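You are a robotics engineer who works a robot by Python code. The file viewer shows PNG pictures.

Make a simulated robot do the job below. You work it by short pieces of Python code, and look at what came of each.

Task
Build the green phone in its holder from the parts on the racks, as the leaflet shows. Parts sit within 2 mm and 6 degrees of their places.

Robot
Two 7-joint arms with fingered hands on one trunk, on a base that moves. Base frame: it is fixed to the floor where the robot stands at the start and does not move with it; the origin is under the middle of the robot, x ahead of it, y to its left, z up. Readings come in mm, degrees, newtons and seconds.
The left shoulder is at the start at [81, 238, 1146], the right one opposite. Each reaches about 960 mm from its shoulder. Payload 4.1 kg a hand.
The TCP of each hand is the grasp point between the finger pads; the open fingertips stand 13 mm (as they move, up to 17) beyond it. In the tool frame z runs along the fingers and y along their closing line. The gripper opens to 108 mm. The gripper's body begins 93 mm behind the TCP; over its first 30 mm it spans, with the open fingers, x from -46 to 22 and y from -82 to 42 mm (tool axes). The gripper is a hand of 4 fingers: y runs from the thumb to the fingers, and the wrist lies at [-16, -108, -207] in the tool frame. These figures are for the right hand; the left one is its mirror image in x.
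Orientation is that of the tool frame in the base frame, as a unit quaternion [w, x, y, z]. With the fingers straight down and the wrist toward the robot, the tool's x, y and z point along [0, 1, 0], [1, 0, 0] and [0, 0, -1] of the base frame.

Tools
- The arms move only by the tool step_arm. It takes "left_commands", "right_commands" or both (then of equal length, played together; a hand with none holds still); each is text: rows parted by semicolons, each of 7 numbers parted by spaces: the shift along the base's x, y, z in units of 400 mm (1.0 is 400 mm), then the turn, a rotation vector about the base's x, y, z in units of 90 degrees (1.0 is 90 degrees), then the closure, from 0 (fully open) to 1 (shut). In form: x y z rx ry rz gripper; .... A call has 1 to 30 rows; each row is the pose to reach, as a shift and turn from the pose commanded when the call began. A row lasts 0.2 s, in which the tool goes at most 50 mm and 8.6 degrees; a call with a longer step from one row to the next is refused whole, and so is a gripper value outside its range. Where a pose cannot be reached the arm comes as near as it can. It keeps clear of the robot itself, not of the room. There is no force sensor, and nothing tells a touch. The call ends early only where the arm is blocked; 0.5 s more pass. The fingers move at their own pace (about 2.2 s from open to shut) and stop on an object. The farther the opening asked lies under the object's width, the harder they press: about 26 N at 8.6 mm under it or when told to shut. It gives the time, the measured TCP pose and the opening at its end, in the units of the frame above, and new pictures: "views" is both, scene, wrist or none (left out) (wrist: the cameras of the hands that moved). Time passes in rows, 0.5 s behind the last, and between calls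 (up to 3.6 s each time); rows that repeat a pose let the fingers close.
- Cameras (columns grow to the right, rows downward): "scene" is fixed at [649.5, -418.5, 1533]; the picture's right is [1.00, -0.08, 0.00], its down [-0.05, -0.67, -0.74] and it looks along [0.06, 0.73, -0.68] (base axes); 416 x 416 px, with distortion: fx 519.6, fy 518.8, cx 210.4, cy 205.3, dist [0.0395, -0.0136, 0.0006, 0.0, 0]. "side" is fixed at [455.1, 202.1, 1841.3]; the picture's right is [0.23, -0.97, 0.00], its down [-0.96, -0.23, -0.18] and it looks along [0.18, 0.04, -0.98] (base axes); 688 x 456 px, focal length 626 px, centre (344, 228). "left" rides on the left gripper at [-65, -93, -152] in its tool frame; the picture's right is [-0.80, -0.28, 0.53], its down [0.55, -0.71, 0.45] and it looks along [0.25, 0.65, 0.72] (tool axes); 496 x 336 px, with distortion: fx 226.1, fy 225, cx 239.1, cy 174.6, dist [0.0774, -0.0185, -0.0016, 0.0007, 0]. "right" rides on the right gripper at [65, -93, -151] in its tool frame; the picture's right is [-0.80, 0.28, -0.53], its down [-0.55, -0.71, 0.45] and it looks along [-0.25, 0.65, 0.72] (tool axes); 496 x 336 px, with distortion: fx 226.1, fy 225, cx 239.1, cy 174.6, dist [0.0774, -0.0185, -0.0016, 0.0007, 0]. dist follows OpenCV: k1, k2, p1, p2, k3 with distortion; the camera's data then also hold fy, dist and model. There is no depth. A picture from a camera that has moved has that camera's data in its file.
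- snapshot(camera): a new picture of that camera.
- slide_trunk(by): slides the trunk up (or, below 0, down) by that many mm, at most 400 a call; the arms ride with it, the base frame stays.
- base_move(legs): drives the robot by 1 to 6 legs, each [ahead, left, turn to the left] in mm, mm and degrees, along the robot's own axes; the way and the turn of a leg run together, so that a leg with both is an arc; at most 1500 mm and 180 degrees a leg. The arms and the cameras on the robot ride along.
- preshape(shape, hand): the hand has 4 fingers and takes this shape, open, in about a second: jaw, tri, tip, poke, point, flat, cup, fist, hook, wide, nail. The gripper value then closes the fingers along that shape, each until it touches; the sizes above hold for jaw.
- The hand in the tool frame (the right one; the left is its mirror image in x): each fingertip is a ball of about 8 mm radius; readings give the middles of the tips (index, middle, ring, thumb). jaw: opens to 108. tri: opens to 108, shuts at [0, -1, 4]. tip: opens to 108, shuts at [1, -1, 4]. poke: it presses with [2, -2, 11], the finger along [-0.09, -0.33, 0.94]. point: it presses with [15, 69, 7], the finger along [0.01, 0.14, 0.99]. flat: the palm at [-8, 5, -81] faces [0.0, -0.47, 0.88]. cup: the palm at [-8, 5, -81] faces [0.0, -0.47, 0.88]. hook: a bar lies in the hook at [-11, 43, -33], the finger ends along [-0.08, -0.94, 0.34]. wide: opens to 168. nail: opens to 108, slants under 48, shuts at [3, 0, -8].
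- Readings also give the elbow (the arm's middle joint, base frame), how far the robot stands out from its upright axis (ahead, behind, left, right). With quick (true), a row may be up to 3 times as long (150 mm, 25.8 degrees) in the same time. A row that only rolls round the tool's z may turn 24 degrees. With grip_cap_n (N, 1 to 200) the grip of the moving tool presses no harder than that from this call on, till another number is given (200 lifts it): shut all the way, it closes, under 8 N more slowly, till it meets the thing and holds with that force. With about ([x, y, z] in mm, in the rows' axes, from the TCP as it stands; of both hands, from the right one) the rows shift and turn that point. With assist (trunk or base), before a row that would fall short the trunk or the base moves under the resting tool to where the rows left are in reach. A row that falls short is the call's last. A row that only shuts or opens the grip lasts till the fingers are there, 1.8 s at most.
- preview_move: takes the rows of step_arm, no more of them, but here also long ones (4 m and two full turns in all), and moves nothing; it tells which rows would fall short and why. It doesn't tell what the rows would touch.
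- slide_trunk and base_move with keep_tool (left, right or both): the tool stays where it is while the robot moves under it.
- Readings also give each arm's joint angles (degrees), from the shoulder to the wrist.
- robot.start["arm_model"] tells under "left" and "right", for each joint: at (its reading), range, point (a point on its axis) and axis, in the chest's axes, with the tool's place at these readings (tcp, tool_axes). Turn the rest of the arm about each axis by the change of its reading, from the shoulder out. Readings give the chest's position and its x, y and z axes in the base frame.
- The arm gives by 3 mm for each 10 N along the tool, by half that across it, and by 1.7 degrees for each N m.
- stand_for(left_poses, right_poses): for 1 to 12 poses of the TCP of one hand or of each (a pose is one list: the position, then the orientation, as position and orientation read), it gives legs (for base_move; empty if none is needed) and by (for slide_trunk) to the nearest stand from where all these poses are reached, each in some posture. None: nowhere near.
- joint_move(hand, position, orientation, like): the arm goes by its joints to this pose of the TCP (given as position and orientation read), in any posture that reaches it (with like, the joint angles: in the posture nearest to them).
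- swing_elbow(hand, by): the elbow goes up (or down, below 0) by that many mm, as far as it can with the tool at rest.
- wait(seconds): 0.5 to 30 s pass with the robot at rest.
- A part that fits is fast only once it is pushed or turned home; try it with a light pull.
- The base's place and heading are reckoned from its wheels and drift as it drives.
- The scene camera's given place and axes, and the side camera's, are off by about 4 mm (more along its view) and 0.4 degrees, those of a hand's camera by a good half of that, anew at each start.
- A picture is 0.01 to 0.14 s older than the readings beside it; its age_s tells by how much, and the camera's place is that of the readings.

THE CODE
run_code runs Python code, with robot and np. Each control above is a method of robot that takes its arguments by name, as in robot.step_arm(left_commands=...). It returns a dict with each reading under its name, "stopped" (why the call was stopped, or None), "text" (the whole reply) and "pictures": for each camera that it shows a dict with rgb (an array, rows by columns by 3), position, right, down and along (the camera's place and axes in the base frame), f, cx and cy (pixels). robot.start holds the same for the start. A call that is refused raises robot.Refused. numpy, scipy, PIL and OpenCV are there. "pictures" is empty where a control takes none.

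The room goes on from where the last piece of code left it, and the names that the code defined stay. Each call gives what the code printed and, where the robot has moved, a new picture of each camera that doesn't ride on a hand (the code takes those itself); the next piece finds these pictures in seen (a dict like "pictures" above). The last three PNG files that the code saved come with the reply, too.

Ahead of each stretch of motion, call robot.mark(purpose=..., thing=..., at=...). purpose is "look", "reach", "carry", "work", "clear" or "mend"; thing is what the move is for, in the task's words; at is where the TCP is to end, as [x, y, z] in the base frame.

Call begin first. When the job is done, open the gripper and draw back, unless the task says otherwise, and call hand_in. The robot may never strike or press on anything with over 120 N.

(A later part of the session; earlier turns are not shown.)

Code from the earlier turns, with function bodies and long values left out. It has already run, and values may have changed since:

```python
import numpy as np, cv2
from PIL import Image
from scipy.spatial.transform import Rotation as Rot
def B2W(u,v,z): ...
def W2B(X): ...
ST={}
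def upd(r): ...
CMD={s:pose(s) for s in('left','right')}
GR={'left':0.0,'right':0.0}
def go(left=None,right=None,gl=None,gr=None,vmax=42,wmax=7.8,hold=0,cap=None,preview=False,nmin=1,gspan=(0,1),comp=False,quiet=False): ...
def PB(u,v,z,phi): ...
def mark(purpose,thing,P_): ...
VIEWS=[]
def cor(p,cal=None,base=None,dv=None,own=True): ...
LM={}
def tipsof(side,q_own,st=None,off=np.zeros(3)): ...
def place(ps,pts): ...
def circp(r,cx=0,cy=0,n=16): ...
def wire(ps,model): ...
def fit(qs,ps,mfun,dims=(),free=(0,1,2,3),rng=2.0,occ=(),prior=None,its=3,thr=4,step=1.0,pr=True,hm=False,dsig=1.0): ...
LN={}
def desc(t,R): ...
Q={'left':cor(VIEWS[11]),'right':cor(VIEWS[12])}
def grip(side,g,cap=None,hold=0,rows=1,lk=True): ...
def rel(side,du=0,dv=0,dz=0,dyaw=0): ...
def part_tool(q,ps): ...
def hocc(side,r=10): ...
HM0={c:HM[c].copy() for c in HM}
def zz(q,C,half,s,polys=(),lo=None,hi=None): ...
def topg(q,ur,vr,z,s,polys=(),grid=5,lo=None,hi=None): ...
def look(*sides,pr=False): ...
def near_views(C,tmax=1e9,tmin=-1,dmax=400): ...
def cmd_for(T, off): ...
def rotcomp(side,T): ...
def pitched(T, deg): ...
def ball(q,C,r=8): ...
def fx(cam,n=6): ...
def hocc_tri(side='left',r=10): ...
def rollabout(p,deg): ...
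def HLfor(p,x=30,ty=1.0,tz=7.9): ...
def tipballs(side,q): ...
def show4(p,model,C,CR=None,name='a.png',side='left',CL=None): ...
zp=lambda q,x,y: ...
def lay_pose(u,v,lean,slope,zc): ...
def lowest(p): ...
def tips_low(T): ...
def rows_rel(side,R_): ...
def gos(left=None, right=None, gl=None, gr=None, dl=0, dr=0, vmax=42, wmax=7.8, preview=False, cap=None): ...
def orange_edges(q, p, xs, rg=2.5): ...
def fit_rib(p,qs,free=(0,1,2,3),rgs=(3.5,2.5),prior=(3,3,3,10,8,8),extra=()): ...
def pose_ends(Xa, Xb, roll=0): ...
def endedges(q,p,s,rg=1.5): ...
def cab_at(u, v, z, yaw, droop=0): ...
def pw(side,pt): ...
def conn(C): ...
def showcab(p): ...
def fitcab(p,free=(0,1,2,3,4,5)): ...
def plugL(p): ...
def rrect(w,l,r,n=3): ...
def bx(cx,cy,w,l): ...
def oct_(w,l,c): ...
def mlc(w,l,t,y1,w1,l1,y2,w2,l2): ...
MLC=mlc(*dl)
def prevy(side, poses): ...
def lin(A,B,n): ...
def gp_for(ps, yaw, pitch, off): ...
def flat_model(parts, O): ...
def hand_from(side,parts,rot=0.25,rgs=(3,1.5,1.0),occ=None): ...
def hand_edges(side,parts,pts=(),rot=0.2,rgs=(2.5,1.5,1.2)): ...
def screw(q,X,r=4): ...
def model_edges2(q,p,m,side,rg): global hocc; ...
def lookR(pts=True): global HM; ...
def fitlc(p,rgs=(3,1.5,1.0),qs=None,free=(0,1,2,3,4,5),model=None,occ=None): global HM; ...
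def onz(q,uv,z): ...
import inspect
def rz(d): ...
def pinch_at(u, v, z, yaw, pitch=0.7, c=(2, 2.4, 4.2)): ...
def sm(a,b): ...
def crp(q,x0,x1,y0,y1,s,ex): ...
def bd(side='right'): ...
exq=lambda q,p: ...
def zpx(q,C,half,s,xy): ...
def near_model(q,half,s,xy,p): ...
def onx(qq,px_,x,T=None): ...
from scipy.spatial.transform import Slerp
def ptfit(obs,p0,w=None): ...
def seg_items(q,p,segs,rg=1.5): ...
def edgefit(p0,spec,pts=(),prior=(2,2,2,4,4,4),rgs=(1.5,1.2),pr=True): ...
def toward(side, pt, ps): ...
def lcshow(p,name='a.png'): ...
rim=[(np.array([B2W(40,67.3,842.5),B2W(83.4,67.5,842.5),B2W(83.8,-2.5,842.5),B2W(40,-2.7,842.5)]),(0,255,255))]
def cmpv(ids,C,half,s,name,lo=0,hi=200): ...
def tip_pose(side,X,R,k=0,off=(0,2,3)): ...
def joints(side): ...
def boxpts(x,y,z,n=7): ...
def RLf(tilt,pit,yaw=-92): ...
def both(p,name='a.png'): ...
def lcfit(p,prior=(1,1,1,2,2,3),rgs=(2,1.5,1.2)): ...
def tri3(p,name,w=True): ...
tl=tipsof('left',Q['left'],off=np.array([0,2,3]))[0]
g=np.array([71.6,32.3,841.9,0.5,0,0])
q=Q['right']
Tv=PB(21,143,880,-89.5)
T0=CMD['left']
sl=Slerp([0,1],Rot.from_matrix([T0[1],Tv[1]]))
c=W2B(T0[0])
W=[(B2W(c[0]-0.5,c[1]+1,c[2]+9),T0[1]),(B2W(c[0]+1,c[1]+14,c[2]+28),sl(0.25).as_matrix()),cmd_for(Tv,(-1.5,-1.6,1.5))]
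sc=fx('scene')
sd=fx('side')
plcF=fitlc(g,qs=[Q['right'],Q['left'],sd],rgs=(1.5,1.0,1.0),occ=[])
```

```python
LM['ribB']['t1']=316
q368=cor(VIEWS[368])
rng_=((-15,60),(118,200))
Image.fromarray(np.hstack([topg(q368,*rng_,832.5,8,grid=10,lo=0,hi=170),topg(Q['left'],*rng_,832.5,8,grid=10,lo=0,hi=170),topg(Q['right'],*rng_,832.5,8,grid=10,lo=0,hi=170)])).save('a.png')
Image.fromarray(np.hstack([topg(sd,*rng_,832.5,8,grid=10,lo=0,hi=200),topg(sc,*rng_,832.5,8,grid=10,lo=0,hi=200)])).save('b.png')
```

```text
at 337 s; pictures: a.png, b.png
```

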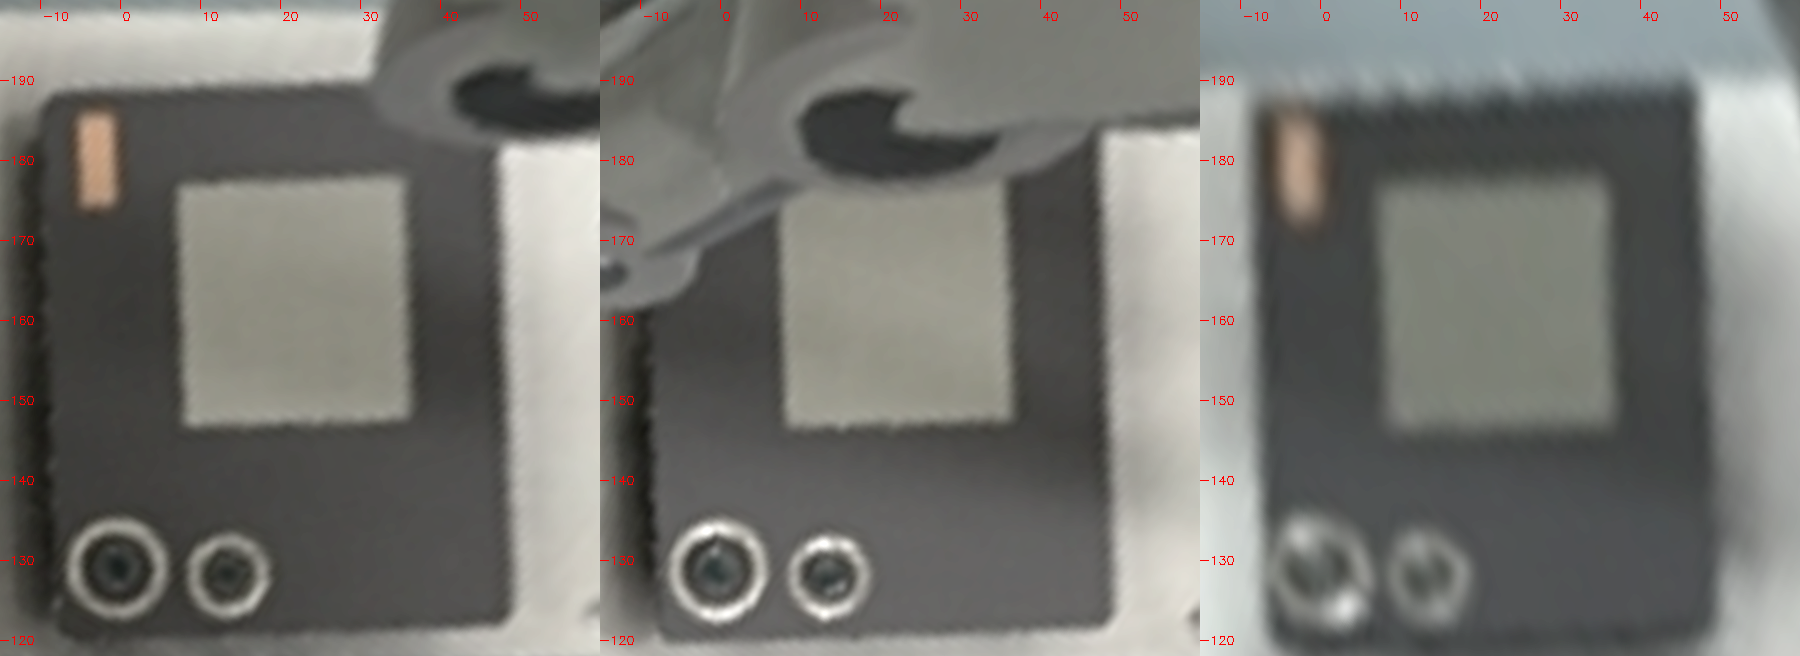

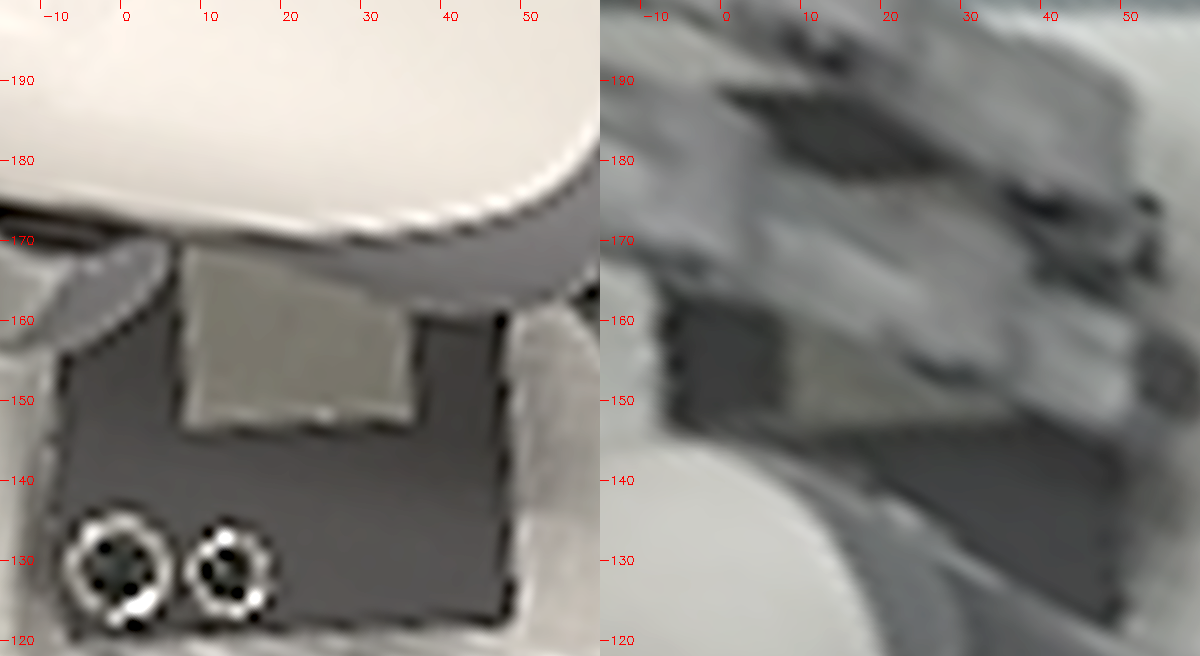

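```python
def muc(w=57,l=68,t=1.0,px=2.3,py=7.3,pw_=28.5,pl=30.3,r1x=-20.8,r1y=-25.6,r2x=-7,r2y=-26.9):
    return [(oct_(w,l,1.6),-t,0),(bx(px,py,pw_,pl),0,0),(circp(6.3,r1x,r1y,12),0,0),(circp(5.3,r2x,r2y,12),0,0)]
pu=np.array([19.7,155.2,832.5,1.7,0,0.]); du_=np.array([57,68,1.0,2.3,7.3,28.5,30.3,-20.8,-25.6,-7,-26.9])
nv=near_views(B2W(20,155,832.5),tmin=100); print(nv[:12],len(nv))
qs=[q368,Q['left'],Q['right']]
def occ_own(q): return None
HM=HM0
for rg in (2.5,1.5,1.0):
    pu,du_=fit(qs,pu,muc,dims=du_,free=(0,1,2,3,4,5),rng=rg,hm=True,occ=[],pr=(rg==1.0))
MUC=muc(*du_)
Image.fromarray(np.hstack([zz(q_,B2W(*pu[:3]),(40,40),8,wire(pu,MUC),lo=0,hi=170) for q_ in qs])).save('a.png')
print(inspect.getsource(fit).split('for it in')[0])
```

```text
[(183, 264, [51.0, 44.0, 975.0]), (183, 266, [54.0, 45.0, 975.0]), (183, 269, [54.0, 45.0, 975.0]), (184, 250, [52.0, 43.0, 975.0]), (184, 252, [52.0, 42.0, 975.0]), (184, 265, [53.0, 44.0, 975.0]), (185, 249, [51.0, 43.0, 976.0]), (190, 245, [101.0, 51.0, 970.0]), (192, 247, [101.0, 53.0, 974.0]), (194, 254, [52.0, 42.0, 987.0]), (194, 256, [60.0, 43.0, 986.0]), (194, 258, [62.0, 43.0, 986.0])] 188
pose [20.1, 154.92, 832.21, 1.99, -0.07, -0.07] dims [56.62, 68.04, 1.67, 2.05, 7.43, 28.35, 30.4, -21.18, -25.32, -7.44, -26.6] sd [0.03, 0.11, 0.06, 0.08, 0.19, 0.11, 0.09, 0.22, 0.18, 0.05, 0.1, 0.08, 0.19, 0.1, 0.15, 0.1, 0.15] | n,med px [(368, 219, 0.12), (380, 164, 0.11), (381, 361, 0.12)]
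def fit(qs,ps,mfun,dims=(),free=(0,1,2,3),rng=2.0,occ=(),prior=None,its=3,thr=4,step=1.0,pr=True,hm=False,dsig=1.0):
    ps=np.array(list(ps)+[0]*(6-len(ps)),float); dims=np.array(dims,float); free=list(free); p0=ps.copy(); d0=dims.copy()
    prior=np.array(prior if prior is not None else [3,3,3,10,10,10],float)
at 337 s; pictures: a.png
```

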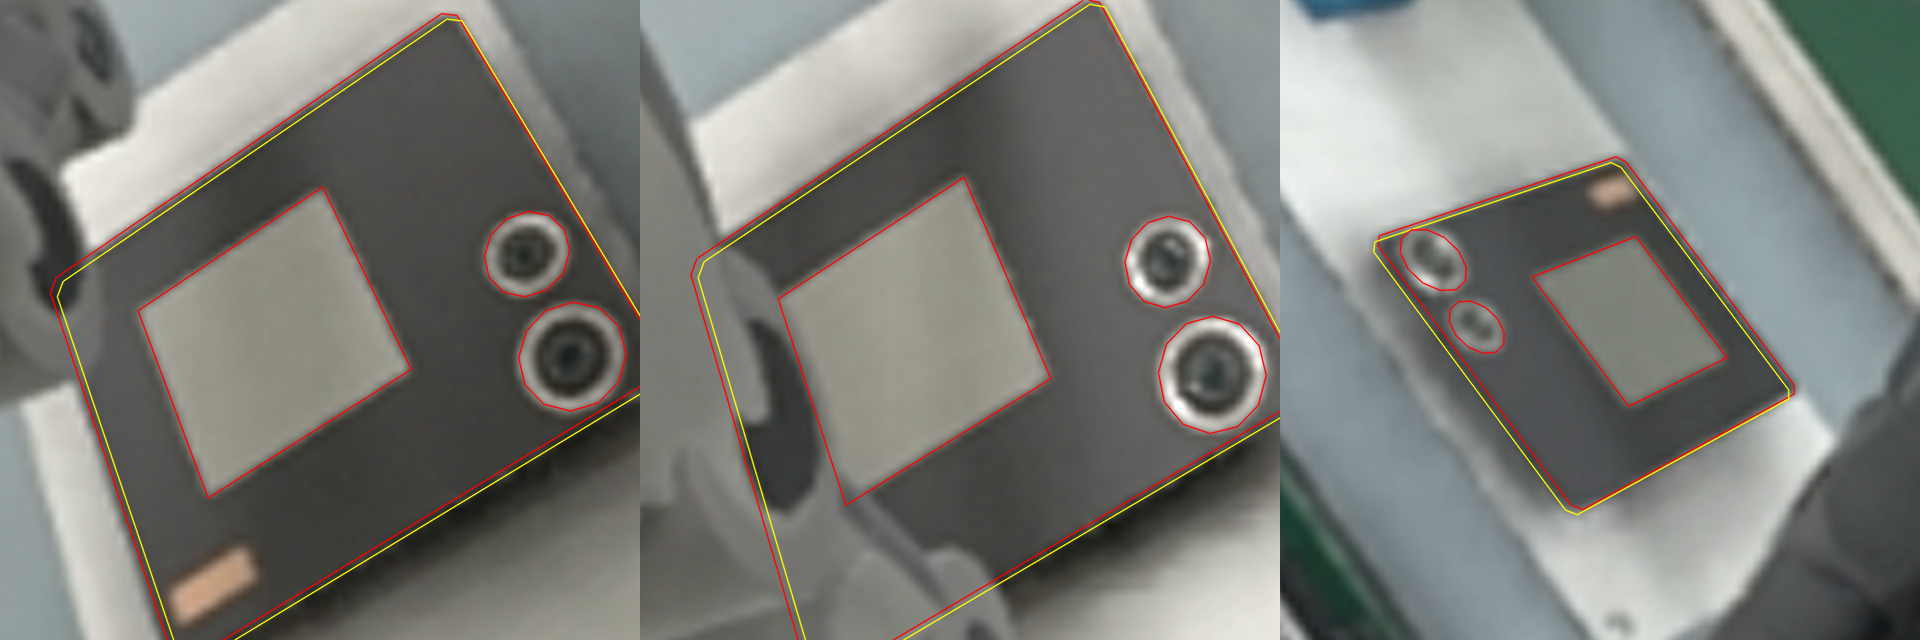

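```python
muc1=lambda w,l,*r: muc(w,l,1.0,*r)
d1=np.r_[du_[:2],du_[3:]]
qs2=[q368,Q['left'],Q['right'],cor(VIEWS[264]),cor(VIEWS[245]),cor(VIEWS[250])]
for rg in (1.5,1.0):
    pu,d1=fit(qs2,pu,muc1,dims=d1,free=(0,1,2,3,4,5),rng=rg,hm=True,occ=[],pr=(rg==1.0))
MUC=muc1(*d1)
nv=near_views(B2W(-60,8,840),tmin=200); print(nv[:10])
ids=[369,381]+[nv[0][1],nv[3][1]]
rng_=((-82,-12),(-8,72))
Image.fromarray(np.hstack([topg(cor(VIEWS[i]),*rng_,840.3,7,grid=10,lo=0,hi=200) for i in ids])).save('a.png')
print(ids)
```

```text
pose [20.16, 155.3, 832.1, 1.95, -0.02, -0.0] dims [56.83, 68.8, 1.99, 7.21, 28.21, 30.33, -21.16, -25.53, -7.41, -26.82] sd [0.01, 0.04, 0.03, 0.04, 0.09, 0.06, 0.03, 0.09, 0.02, 0.03, 0.03, 0.06, 0.05, 0.07, 0.07, 0.07] | n,med px [(368, 218, 0.12), (380, 163, 0.13), (381, 355, 0.13), (264, 366, 0.09), (245, 238, 0.11), (250, 369, 0.01)]
[(170, 377, [-111.0, 77.0, 987.0]), (171, 373, [-109.0, 75.0, 990.0]), (171, 375, [-110.0, 78.0, 988.0]), (172, 224, [-79.0, -35.0, 1006.0]), (172, 228, [-79.0, -36.0, 1005.0]), (172, 230, [-80.0, -36.0, 1005.0]), (173, 226, [-78.0, -36.0, 1006.0]), (173, 318, [-100.0, -68.0, 990.0]), (174, 316, [-100.0, -65.0, 993.0]), (174, 320, [-100.0, -70.0, 990.0])]
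[369, 381, 377, 224]
at 337 s; pictures: a.png
```

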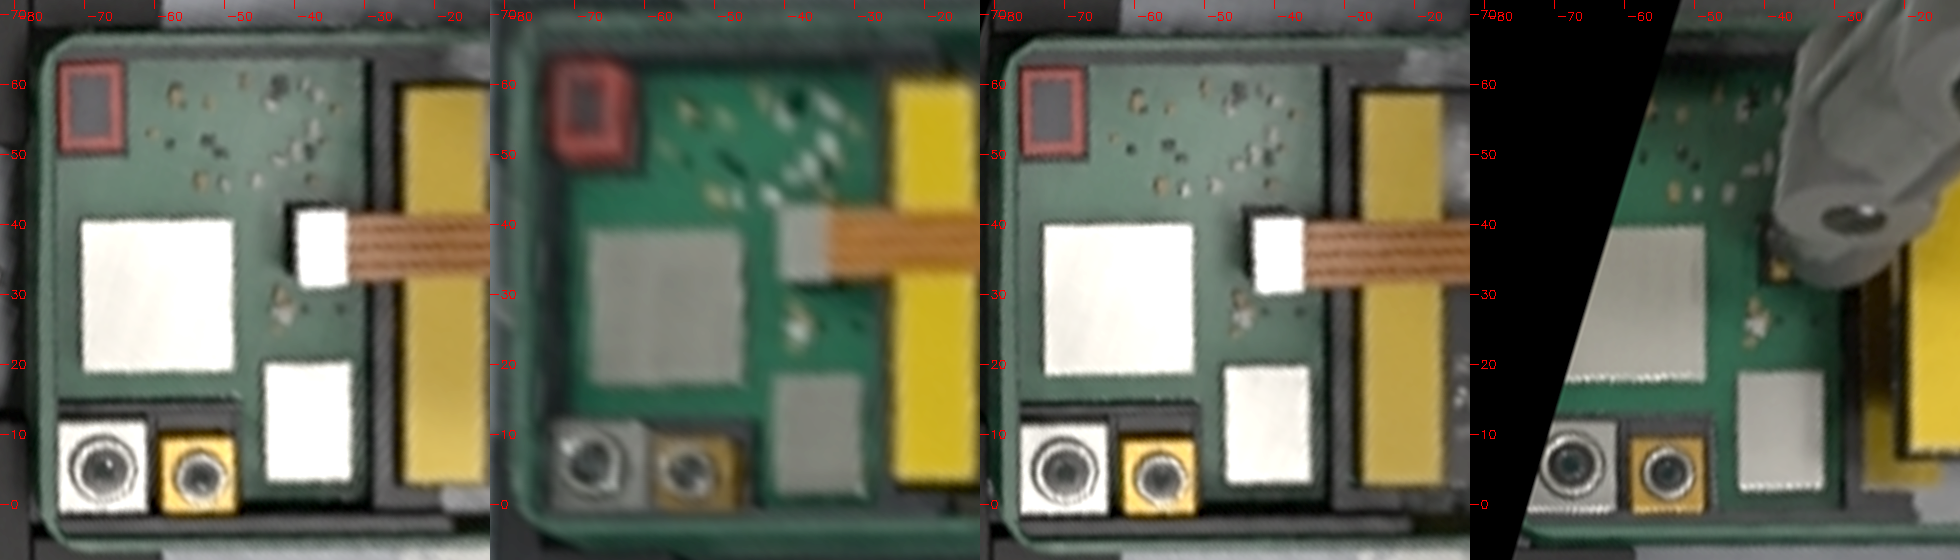

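```python
pu0=pu.copy()
Pn=W2B(place(pu0,[(0,-19,0)])[0]); print(Pn)
def gpu(zc): return gp_for(np.r_[Pn,0,0,0],-90+pu0[3],0,(0,2,zc))
Tg=gpu(7.4); Ta=gpu(11.5); print(desc(*Tg))
off=W2B(Q['left']['tool'][0])-W2B(CMD['left'][0]); print(off)
mark('reach','upper cover',Tg)
r=go(left=[rotcomp('left',cmd_for(Ta,(off[0],off[1],1.6)))],gl=0.35,vmax=16,gspan=(0,0.7),quiet=True); print(ST['stopped'],ST['left_fingertips'])
look('left','right')
def fingers(side,q,off=(0,1.5,3.7)):
    tp=tipsof(side,Q[side],off=np.array(off)); return [(ball(q,t),(0,255,0)) for t in tp[[0,1,3]]]
def ucshow(p,name='a.png',C=None,s=7):
    C=B2W(*p[:3]) if C is None else C
    Image.fromarray(np.hstack([zz(Q['left'],C,(70,60),s,wire(p,MUC)+fingers('left',Q['left']),lo=0,hi=190),zz(Q['right'],C,(45,42),10*s/7,wire(p,MUC)+fingers('left',Q['right']),lo=0,hi=190)])).save(name)
ucshow(pu0)
a,Rp=part_tool(Q['left'],pu0); print((a+Rp@[0,-19,0]).round(2))
```

```text
[ 20.8 136.3 832.1]
[18.81, 136.24, 839.51] yaw -88.05 tilt 0.00 0.00
[-3.3 -2.3  1. ]
None [[-8.2, 44.1, 4.6], [10.5, 42.4, 3.7], [26.6, -7.5, -60.4], [4.7, -43.7, 2.2]]
#382 left [18.13, 137.26, 842.35] yaw -87.89 tilt -0.26 -0.09 | true-cmd [-4.03, -1.32, 0.34] open 73.1 [-8.2, 44.1, 4.6] [4.7, -43.7, 2.2] [n 19 med 0.05 sd 0.24 ph [0.4, -0.15, 0.05]]
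#383 right [110.93, 25.62, 883.39] yaw 27.99 tilt 0.02 -0.12 | true-cmd [-1.07, -2.38, -1.61] open 20.8 [1.9, 18.1, -6.9] [0.1, -18.8, -9.6] [n 49 med 0.08 sd 0.16 ph [0.4, -0.15, 0.05]]
[-1.   2.6 10.2]
at 339 s; pictures: scene, side, a.png
```

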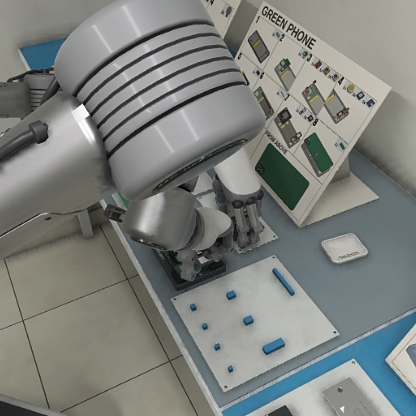

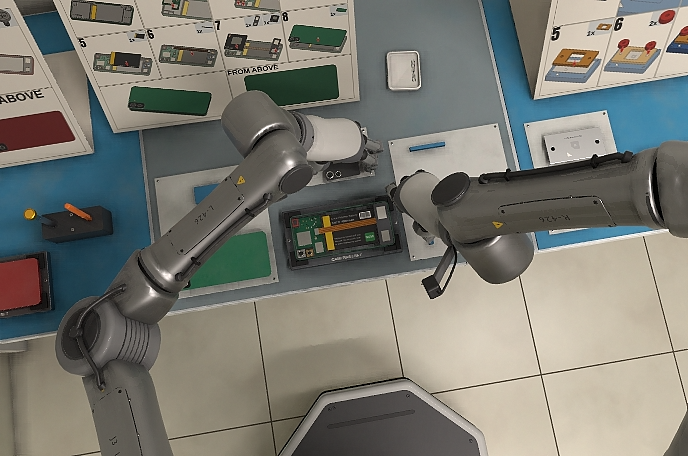

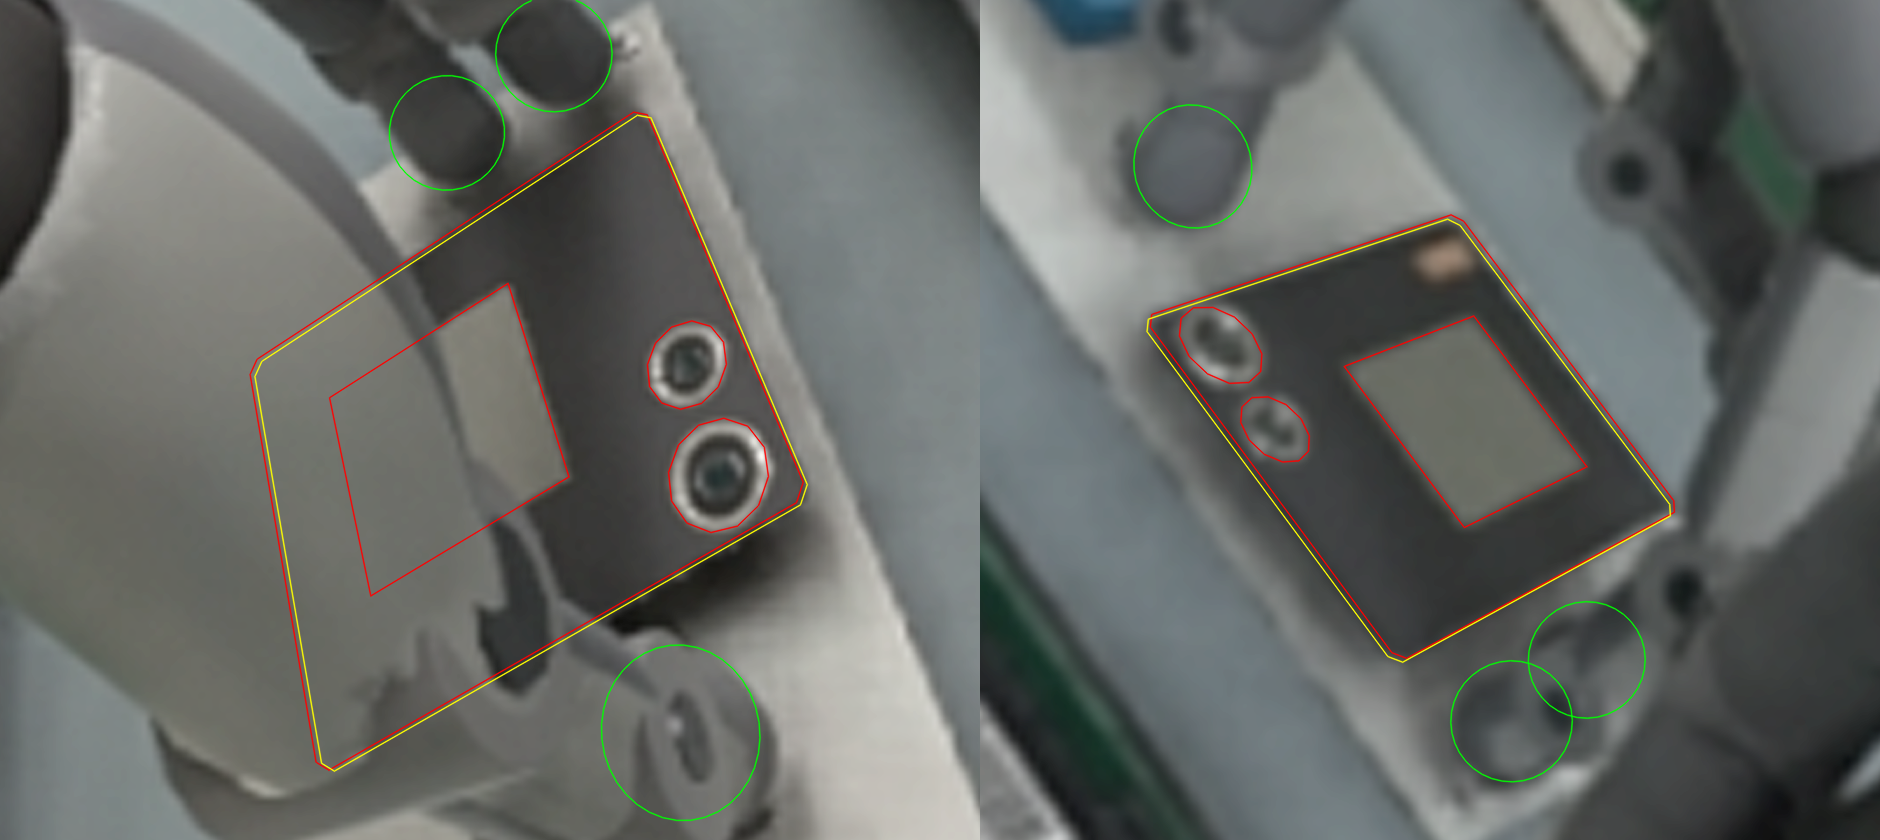

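```python
Tg=gp_for(np.r_[Pn,0,0,0],-90+pu0[3],1.4,(0,1.6,6.4))
def goto_true(side,T,dz=0): 
    t,R=Q[side]['tool']; return (CMD[side][0]+T[0]-t+[0,0,dz], CMD[side][1]@R.T@T[1])
r=go(left=[goto_true('left',Tg,-0.3)],gl=0.40,nmin=3,quiet=True); print(ST['stopped'],ST['left_fingertips'])
look('left','right')
ucshow(pu0)
a,Rp=part_tool(Q['left'],pu0); print((a+Rp@[0,-19,0]).round(2))
print([W2B(t).round(1).tolist() for t in tipsof('left',Q['left'],off=np.array([0,1.5,3.7]))[[0,1,3]]])
```

```text
None [[-9.4, 39.7, 4.5], [9.2, 39.2, 3.7], [27.1, -8.2, -60.1], [3.9, -41.3, 3.2]]
#384 left [18.48, 136.26, 840.02] yaw -88.02 tilt 0.38 -1.31 | true-cmd [-4.6, -1.31, 2.2] open 64.3 [-9.4, 39.7, 4.5] [3.9, -41.3, 3.2] [n 20 med 0.05 sd 0.23 ph [0.4, -0.15, 0.05]]
#385 right [110.67, 25.37, 883.65] yaw 28.00 tilt 0.03 -0.12 | true-cmd [-1.33, -2.63, -1.35] open 20.8 [1.9, 18.1, -6.9] [0.1, -18.8, -9.6] [n 52 med 0.07 sd 0.17 ph [0.4, -0.15, 0.05]]
[-0.1  2.1  8. ]
[[60.2, 128.3, 832.7], [59.0, 146.9, 833.6], [-21.3, 138.8, 832.2]]
at 340 s; pictures: scene, side, a.png
```

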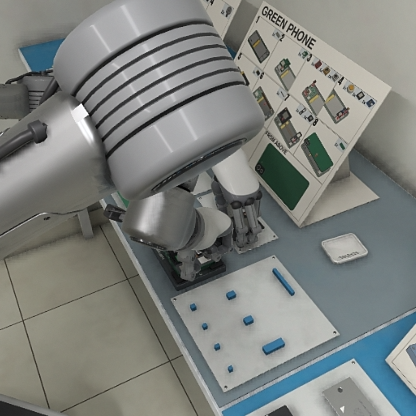

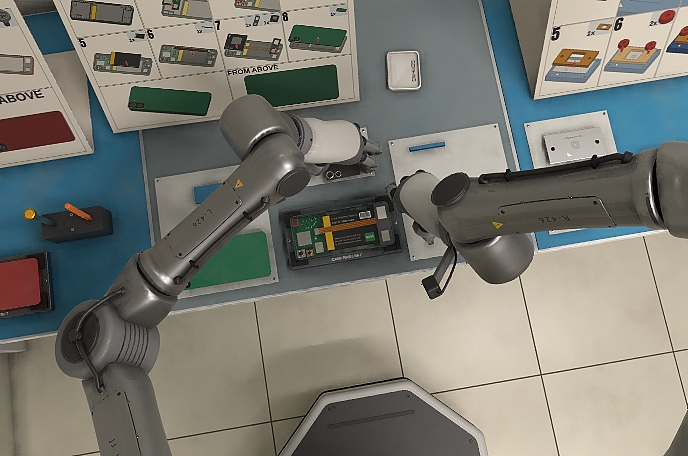

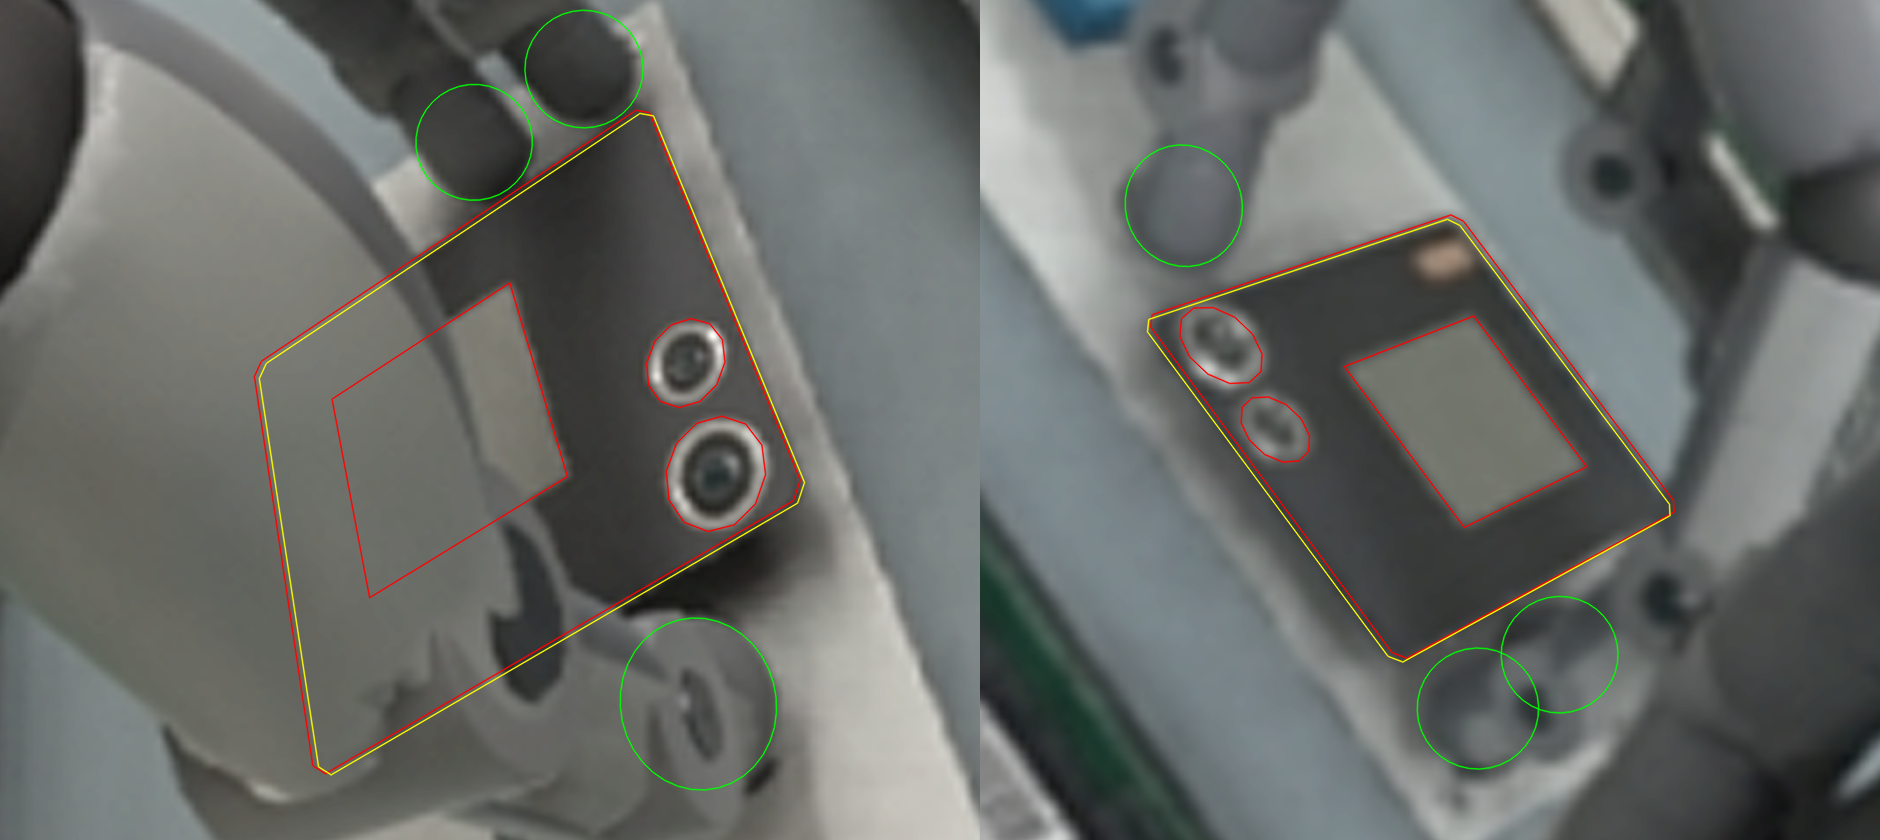

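```python
T=pitched(rel('left',1.2,0,-1.7),-0.6)
r=go(left=[T],nmin=2,quiet=True); print(ST['stopped'],ST['left_fingertips'])
look('left')
a,Rp=part_tool(Q['left'],pu0); print((a+Rp@[0,-19,0]).round(2))
tz=np.array([W2B(t) for t in tipsof('left',Q['left'],off=np.array([0,1.5,3.7]))[[0,1,3]]]); print(tz.round(1).tolist())
```

```text
None [[-9.4, 39.7, 4.5], [9.6, 39.9, 4.2], [26.6, -6.7, -60.4], [4.0, -41.5, 3.6]]
#386 left [20.57, 136.23, 839.56] yaw -87.90 tilt 0.41 -0.73 | true-cmd [-3.71, -1.33, 3.44] open 65.6 [-9.4, 39.7, 4.5] [4.0, -41.5, 3.6] [n 19 med 0.04 sd 0.23 ph [0.4, -0.15, 0.05]]
[0.  0.1 7.5]
[[62.2, 128.4, 831.8], [61.7, 147.4, 832.3], [-19.5, 138.8, 831.8]]
at 341 s; pictures: scene, side
```

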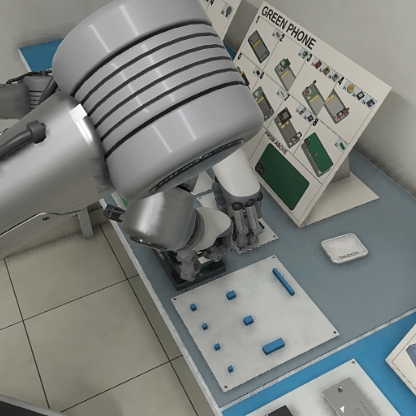

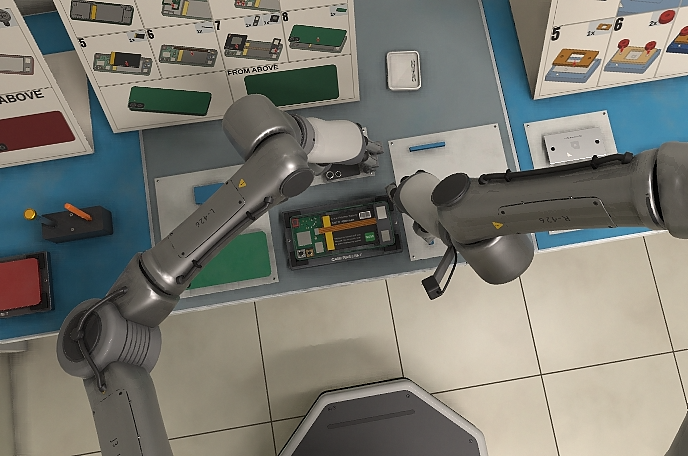

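```python
grip('left',1.0,cap=5,lk=False); print(ST['left_opening'],ST['left_fingertips'])
for k in ('pad','ring'): LM[k]['t1']=ST['clock']-1
look('left','right')
def fituc(p,qs=None,rgs=(2,1.2,1.0),free=(0,1,2,3,4,5)):
    qs=qs or [Q['left'],Q['right']]
    for rg in rgs: p,_=fit(qs,p,lambda:MUC,free=free,rng=rg,hm=True,occ=hocc_tri('left',9) if 0 else hocc('left',9),pr=(rg==rgs[-1]))
    return p
pu1=fituc(pu0); ucshow(pu1)
a,Rp=part_tool(Q['left'],pu1); print((a+Rp@[0,-19,0]).round(2))
tz=np.array([W2B(t) for t in tipsof('left',Q['left'],off=np.array([0,1.5,3.7]))[[0,1,3]]]); print(tz.round(1).tolist())
```

```text
56.7 [[-9.5, 31.8, 3.5], [10.1, 33.2, 4.0], [26.6, -6.7, -60.4], [4.3, -41.5, 2.0]]
#387 left [20.16, 136.43, 839.45] yaw -87.87 tilt 0.33 -0.67 | true-cmd [-4.11, -1.13, 3.33] open 56.7 [-9.5, 31.8, 3.5] [4.3, -41.5, 2.0] [n 20 med 0.05 sd 0.23 ph [0.4, -0.15, 0.05]]
#388 right [110.64, 25.21, 883.67] yaw 28.00 tilt 0.01 -0.14 | true-cmd [-1.36, -2.79, -1.33] open 20.8 [1.9, 18.1, -6.9] [0.1, -18.8, -9.6] [n 49 med 0.08 sd 0.17 ph [0.4, -0.15, 0.05]]
pose [17.12, 155.65, 832.09, 0.53, 0.03, -0.22] dims [] sd [0.05, 0.06, 0.09, 0.11, 0.11, 0.19] | n,med px [(387, 68, 0.12), (388, 323, 0.12)]
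[ 0.3 -2.9  7.3]
[[53.9, 128.2, 832.6], [54.6, 147.9, 832.2], [-19.9, 139.3, 833.3]]
at 342 s; pictures: scene, side, a.png
```

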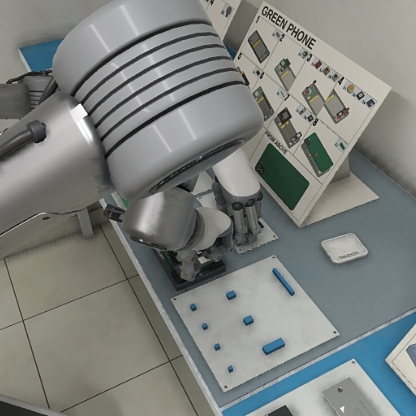

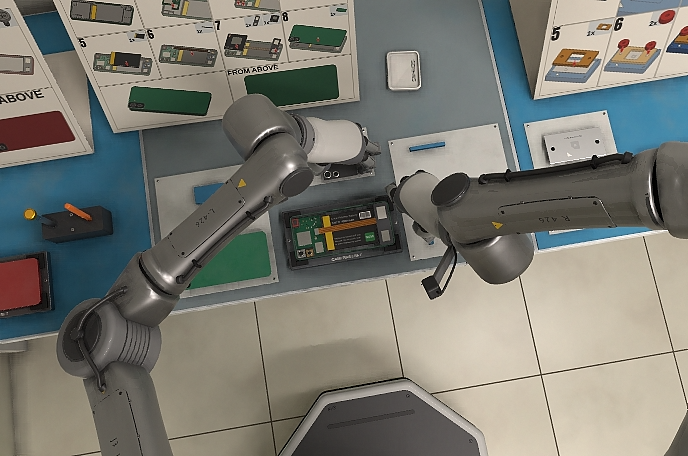

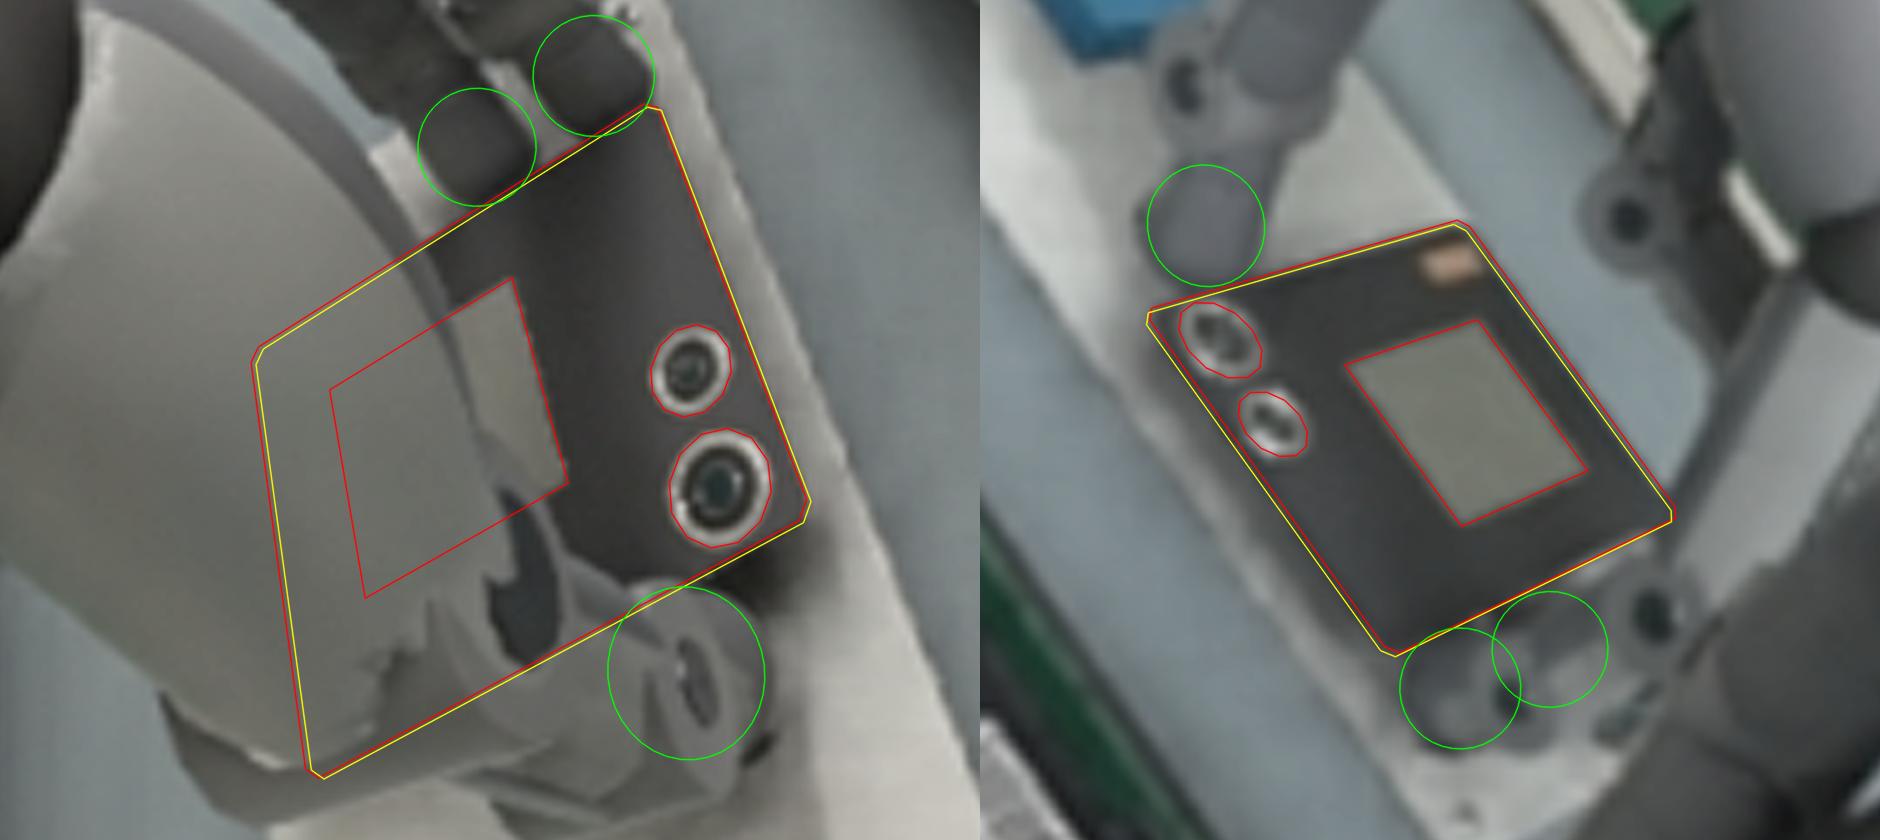

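```python
ptU0=part_tool(Q['left'],pu1)
mark('carry','upper cover',PB(-46,14,857,-89.7))
rows_rel('left',[(0,0,z,1.0) for z in (1.5,3.2,5,7,8.5)]); print(ST['left_opening'],ST['left_fingertips'])
look('left','right')
pu2=fituc(pw('left',ptU0)); ucshow(pu2)
a,Rp=part_tool(Q['left'],pu2); print([(a+Rp@[x,y,0]).round(2) for x,y in[(0,-19),(-28.4,-15),(28.4,-28),(28.4,-9)]])
```

```text
30.7 [[-9.6, 16.8, 4.3], [8.9, 21.0, 4.0], [27.3, -5.4, -69.1], [1.2, -23.9, 2.4]]
settling [[0.1, -0.2, -0.1], [-0.0, -0.1, 0.0], [-0.0, -0.1, 0.0], [-0.0, -0.1, 0.0], [0.0, 0.0, 0.0]]
#389 left [21.76, 136.83, 846.8] yaw -87.95 tilt 0.12 -1.21 | true-cmd [-2.51, -0.74, 2.18] open 30.7 [-9.6, 16.8, 4.3] [1.2, -23.9, 2.4] [n 22 med 0.06 sd 0.23 ph [0.4, -0.15, 0.05]]
#390 right [111.0, 25.5, 883.43] yaw 27.98 tilt 0.02 -0.12 | true-cmd [-1.0, -2.5, -1.57] open 20.8 [1.9, 18.1, -6.9] [0.1, -18.8, -9.6] [n 48 med 0.08 sd 0.16 ph [0.4, -0.15, 0.05]]
pose [20.73, 156.35, 839.58, 2.9, -3.26, -3.02] dims [] sd [0.13, 0.51, 0.41, 0.35, 0.24, 0.42] | n,med px [(389, 8, 0.43), (390, 121, 0.14)]
[array([ 0.6, -0.2,  6.1]), array([  4.1, -28.6,   7.2]), array([-7.9, 28.3,  4.7]), array([11. , 28. ,  5.9])]
at 346 s; pictures: scene, side, a.png
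```

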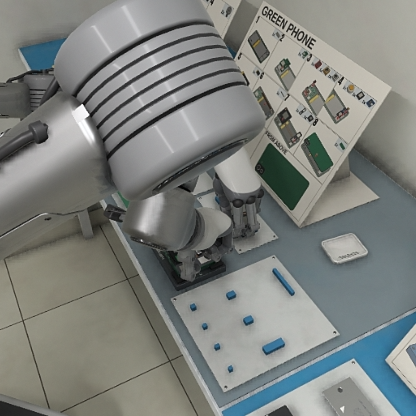

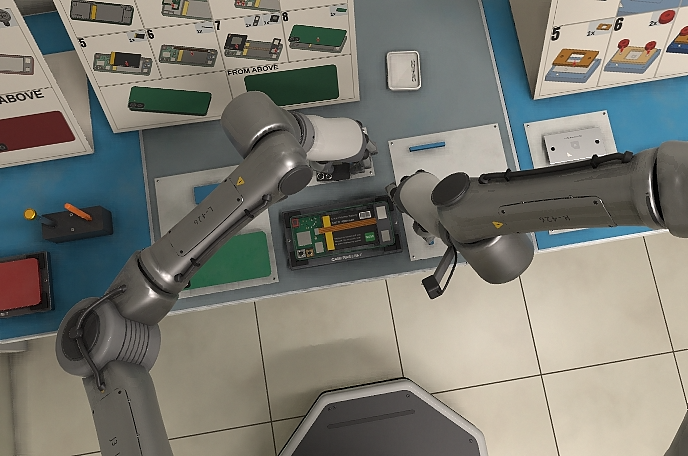

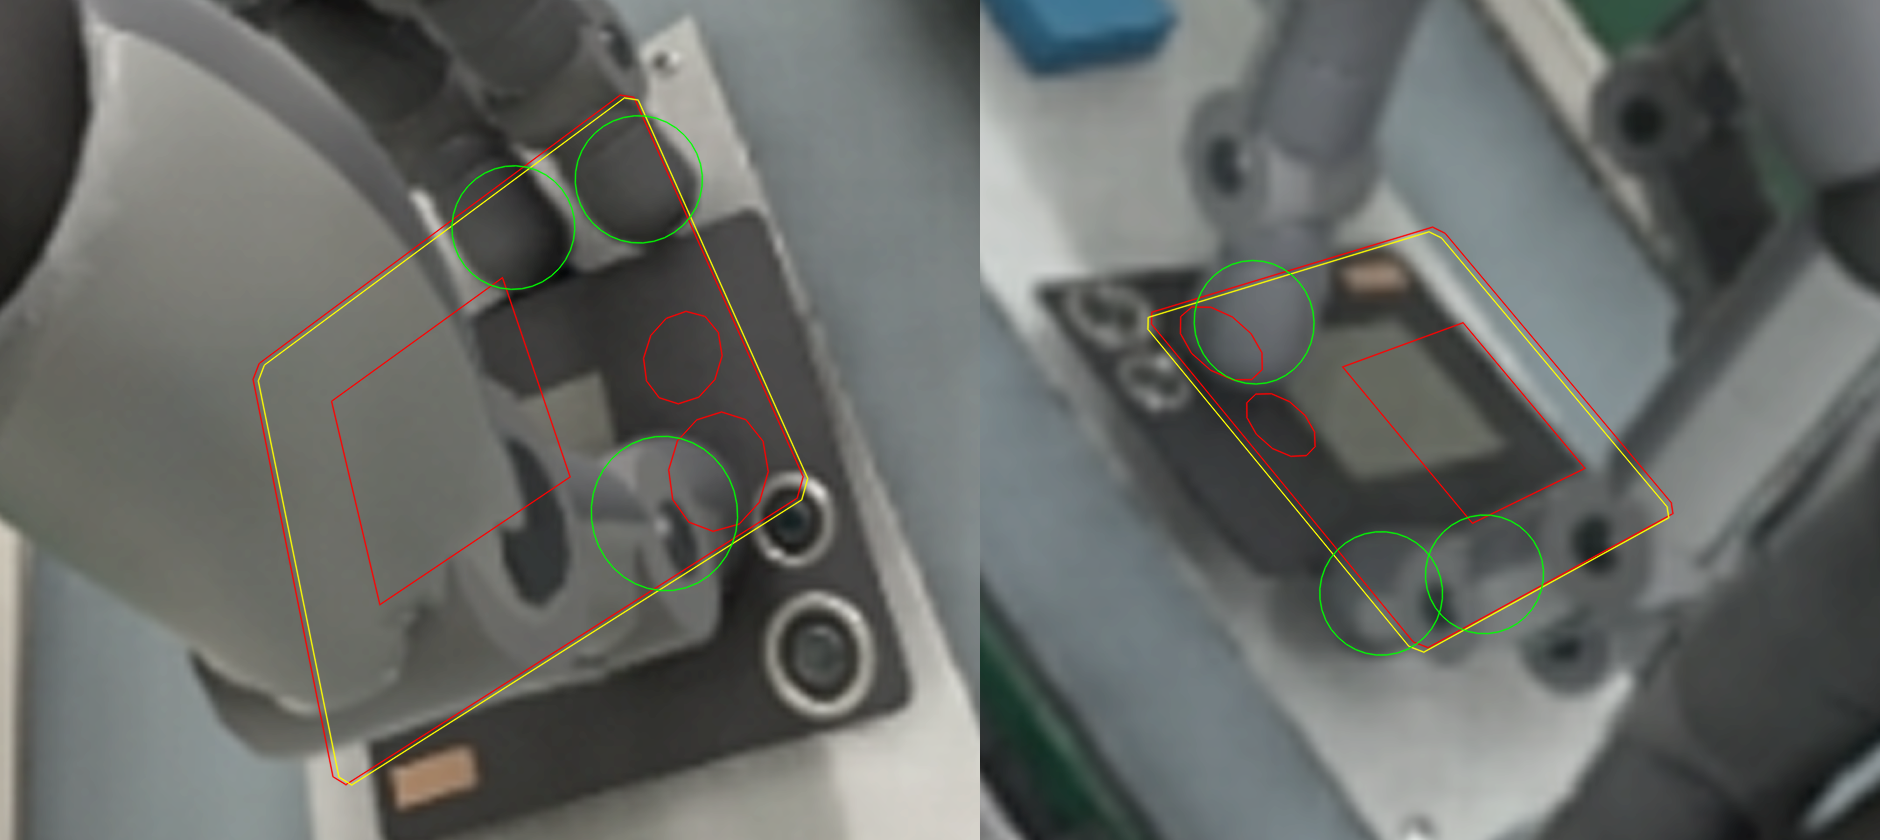

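```python
sd=fx('side'); sc=fx('scene')
ql=Q['left']; q=Q['right']; C=B2W(*pw('left',ptU0)[:3])
obs=[(ql,(-21.16,-25.53,0.3),zpx(ql,B2W(*pu2[:3]),(70,60),7,(820,652))),(ql,(-7.41,-26.82,0.3),zpx(ql,B2W(*pu2[:3]),(70,60),7,(792,520))),
     (ql,(27.9,-33.9,0),zpx(ql,B2W(*pu2[:3]),(70,60),7,(758,210))),(ql,(-27.9,-33.9,0),zpx(ql,B2W(*pu2[:3]),(70,60),7,(910,708))),
     (q,(-21.16,-25.53,0.3),zpx(q,B2W(*pu2[:3]),(45,42),10,(1108-980,315))),(q,(-7.41,-26.82,0.3),zpx(q,B2W(*pu2[:3]),(45,42),10,(1153-980,382))),
     (q,(16.1,22.4,0),zpx(q,B2W(*pu2[:3]),(45,42),10,(1508-980,445))),(q,(16.1,-7.95,0),zpx(q,B2W(*pu2[:3]),(45,42),10,(1352-980,485)))]
g=ptfit(obs,np.array([3,155,832,-12,0,0.]))
def fituc(p,qs=None,rgs=(2,1.2,1.0),free=(0,1,2,3,4,5)):
    qs=qs or [Q['left'],Q['right']]
    for rg in rgs: p,_=fit(qs,p,lambda:MUC,free=free,rng=rg,hm=True,occ=hocc_tri('left',9),pr=(rg==rgs[-1]))
    return p
pu3=fituc(g); ucshow(pu3)
print([W2B(x).round(1).tolist() for x in place(pu3,[(28.4,34.4,0),(-28.4,34.4,0),(-28.4,-34.4,0),(28.4,-34.4,0)])])
tz=np.array([W2B(t) for t in tipsof('left',Q['left'],off=np.array([0,1.5,3.7]))[[0,1,3]]]); print(tz.round(1).tolist(),ST['left_fingertips'])
Image.fromarray(np.hstack([zz(sd,B2W(10,150,830),45,9),zz(sc,B2W(10,150,830),45,9)])).save('b.png')
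```

```text
[  8.4 153.8 829.9  -8.6   0.8 -13.3] [-0.2  0.4 -0.   0.3  0.3  0.1  0.2 -0.8 -0.  -0.1  0.1  0.   0.1  0.4  0.3 -0.4]
pose [8.3, 153.56, 830.26, -8.39, -0.02, -12.64] dims [] sd [0.06, 0.06, 0.08, 0.15, 0.11, 0.2] | n,med px [(389, 87, 0.13), (390, 204, 0.13)]
[[40.6, 183.4, 837.5], [-14.2, 191.7, 825.2], [-24.0, 123.7, 823.0], [30.8, 115.4, 835.3]]
[[40.6, 127.9, 839.2], [44.1, 146.5, 839.6], [-0.5, 137.2, 840.2]] [[-9.6, 16.8, 4.3], [8.9, 21.0, 4.0], [27.3, -5.4, -69.1], [1.2, -23.9, 2.4]]
at 350 s; pictures: a.png, b.png
```

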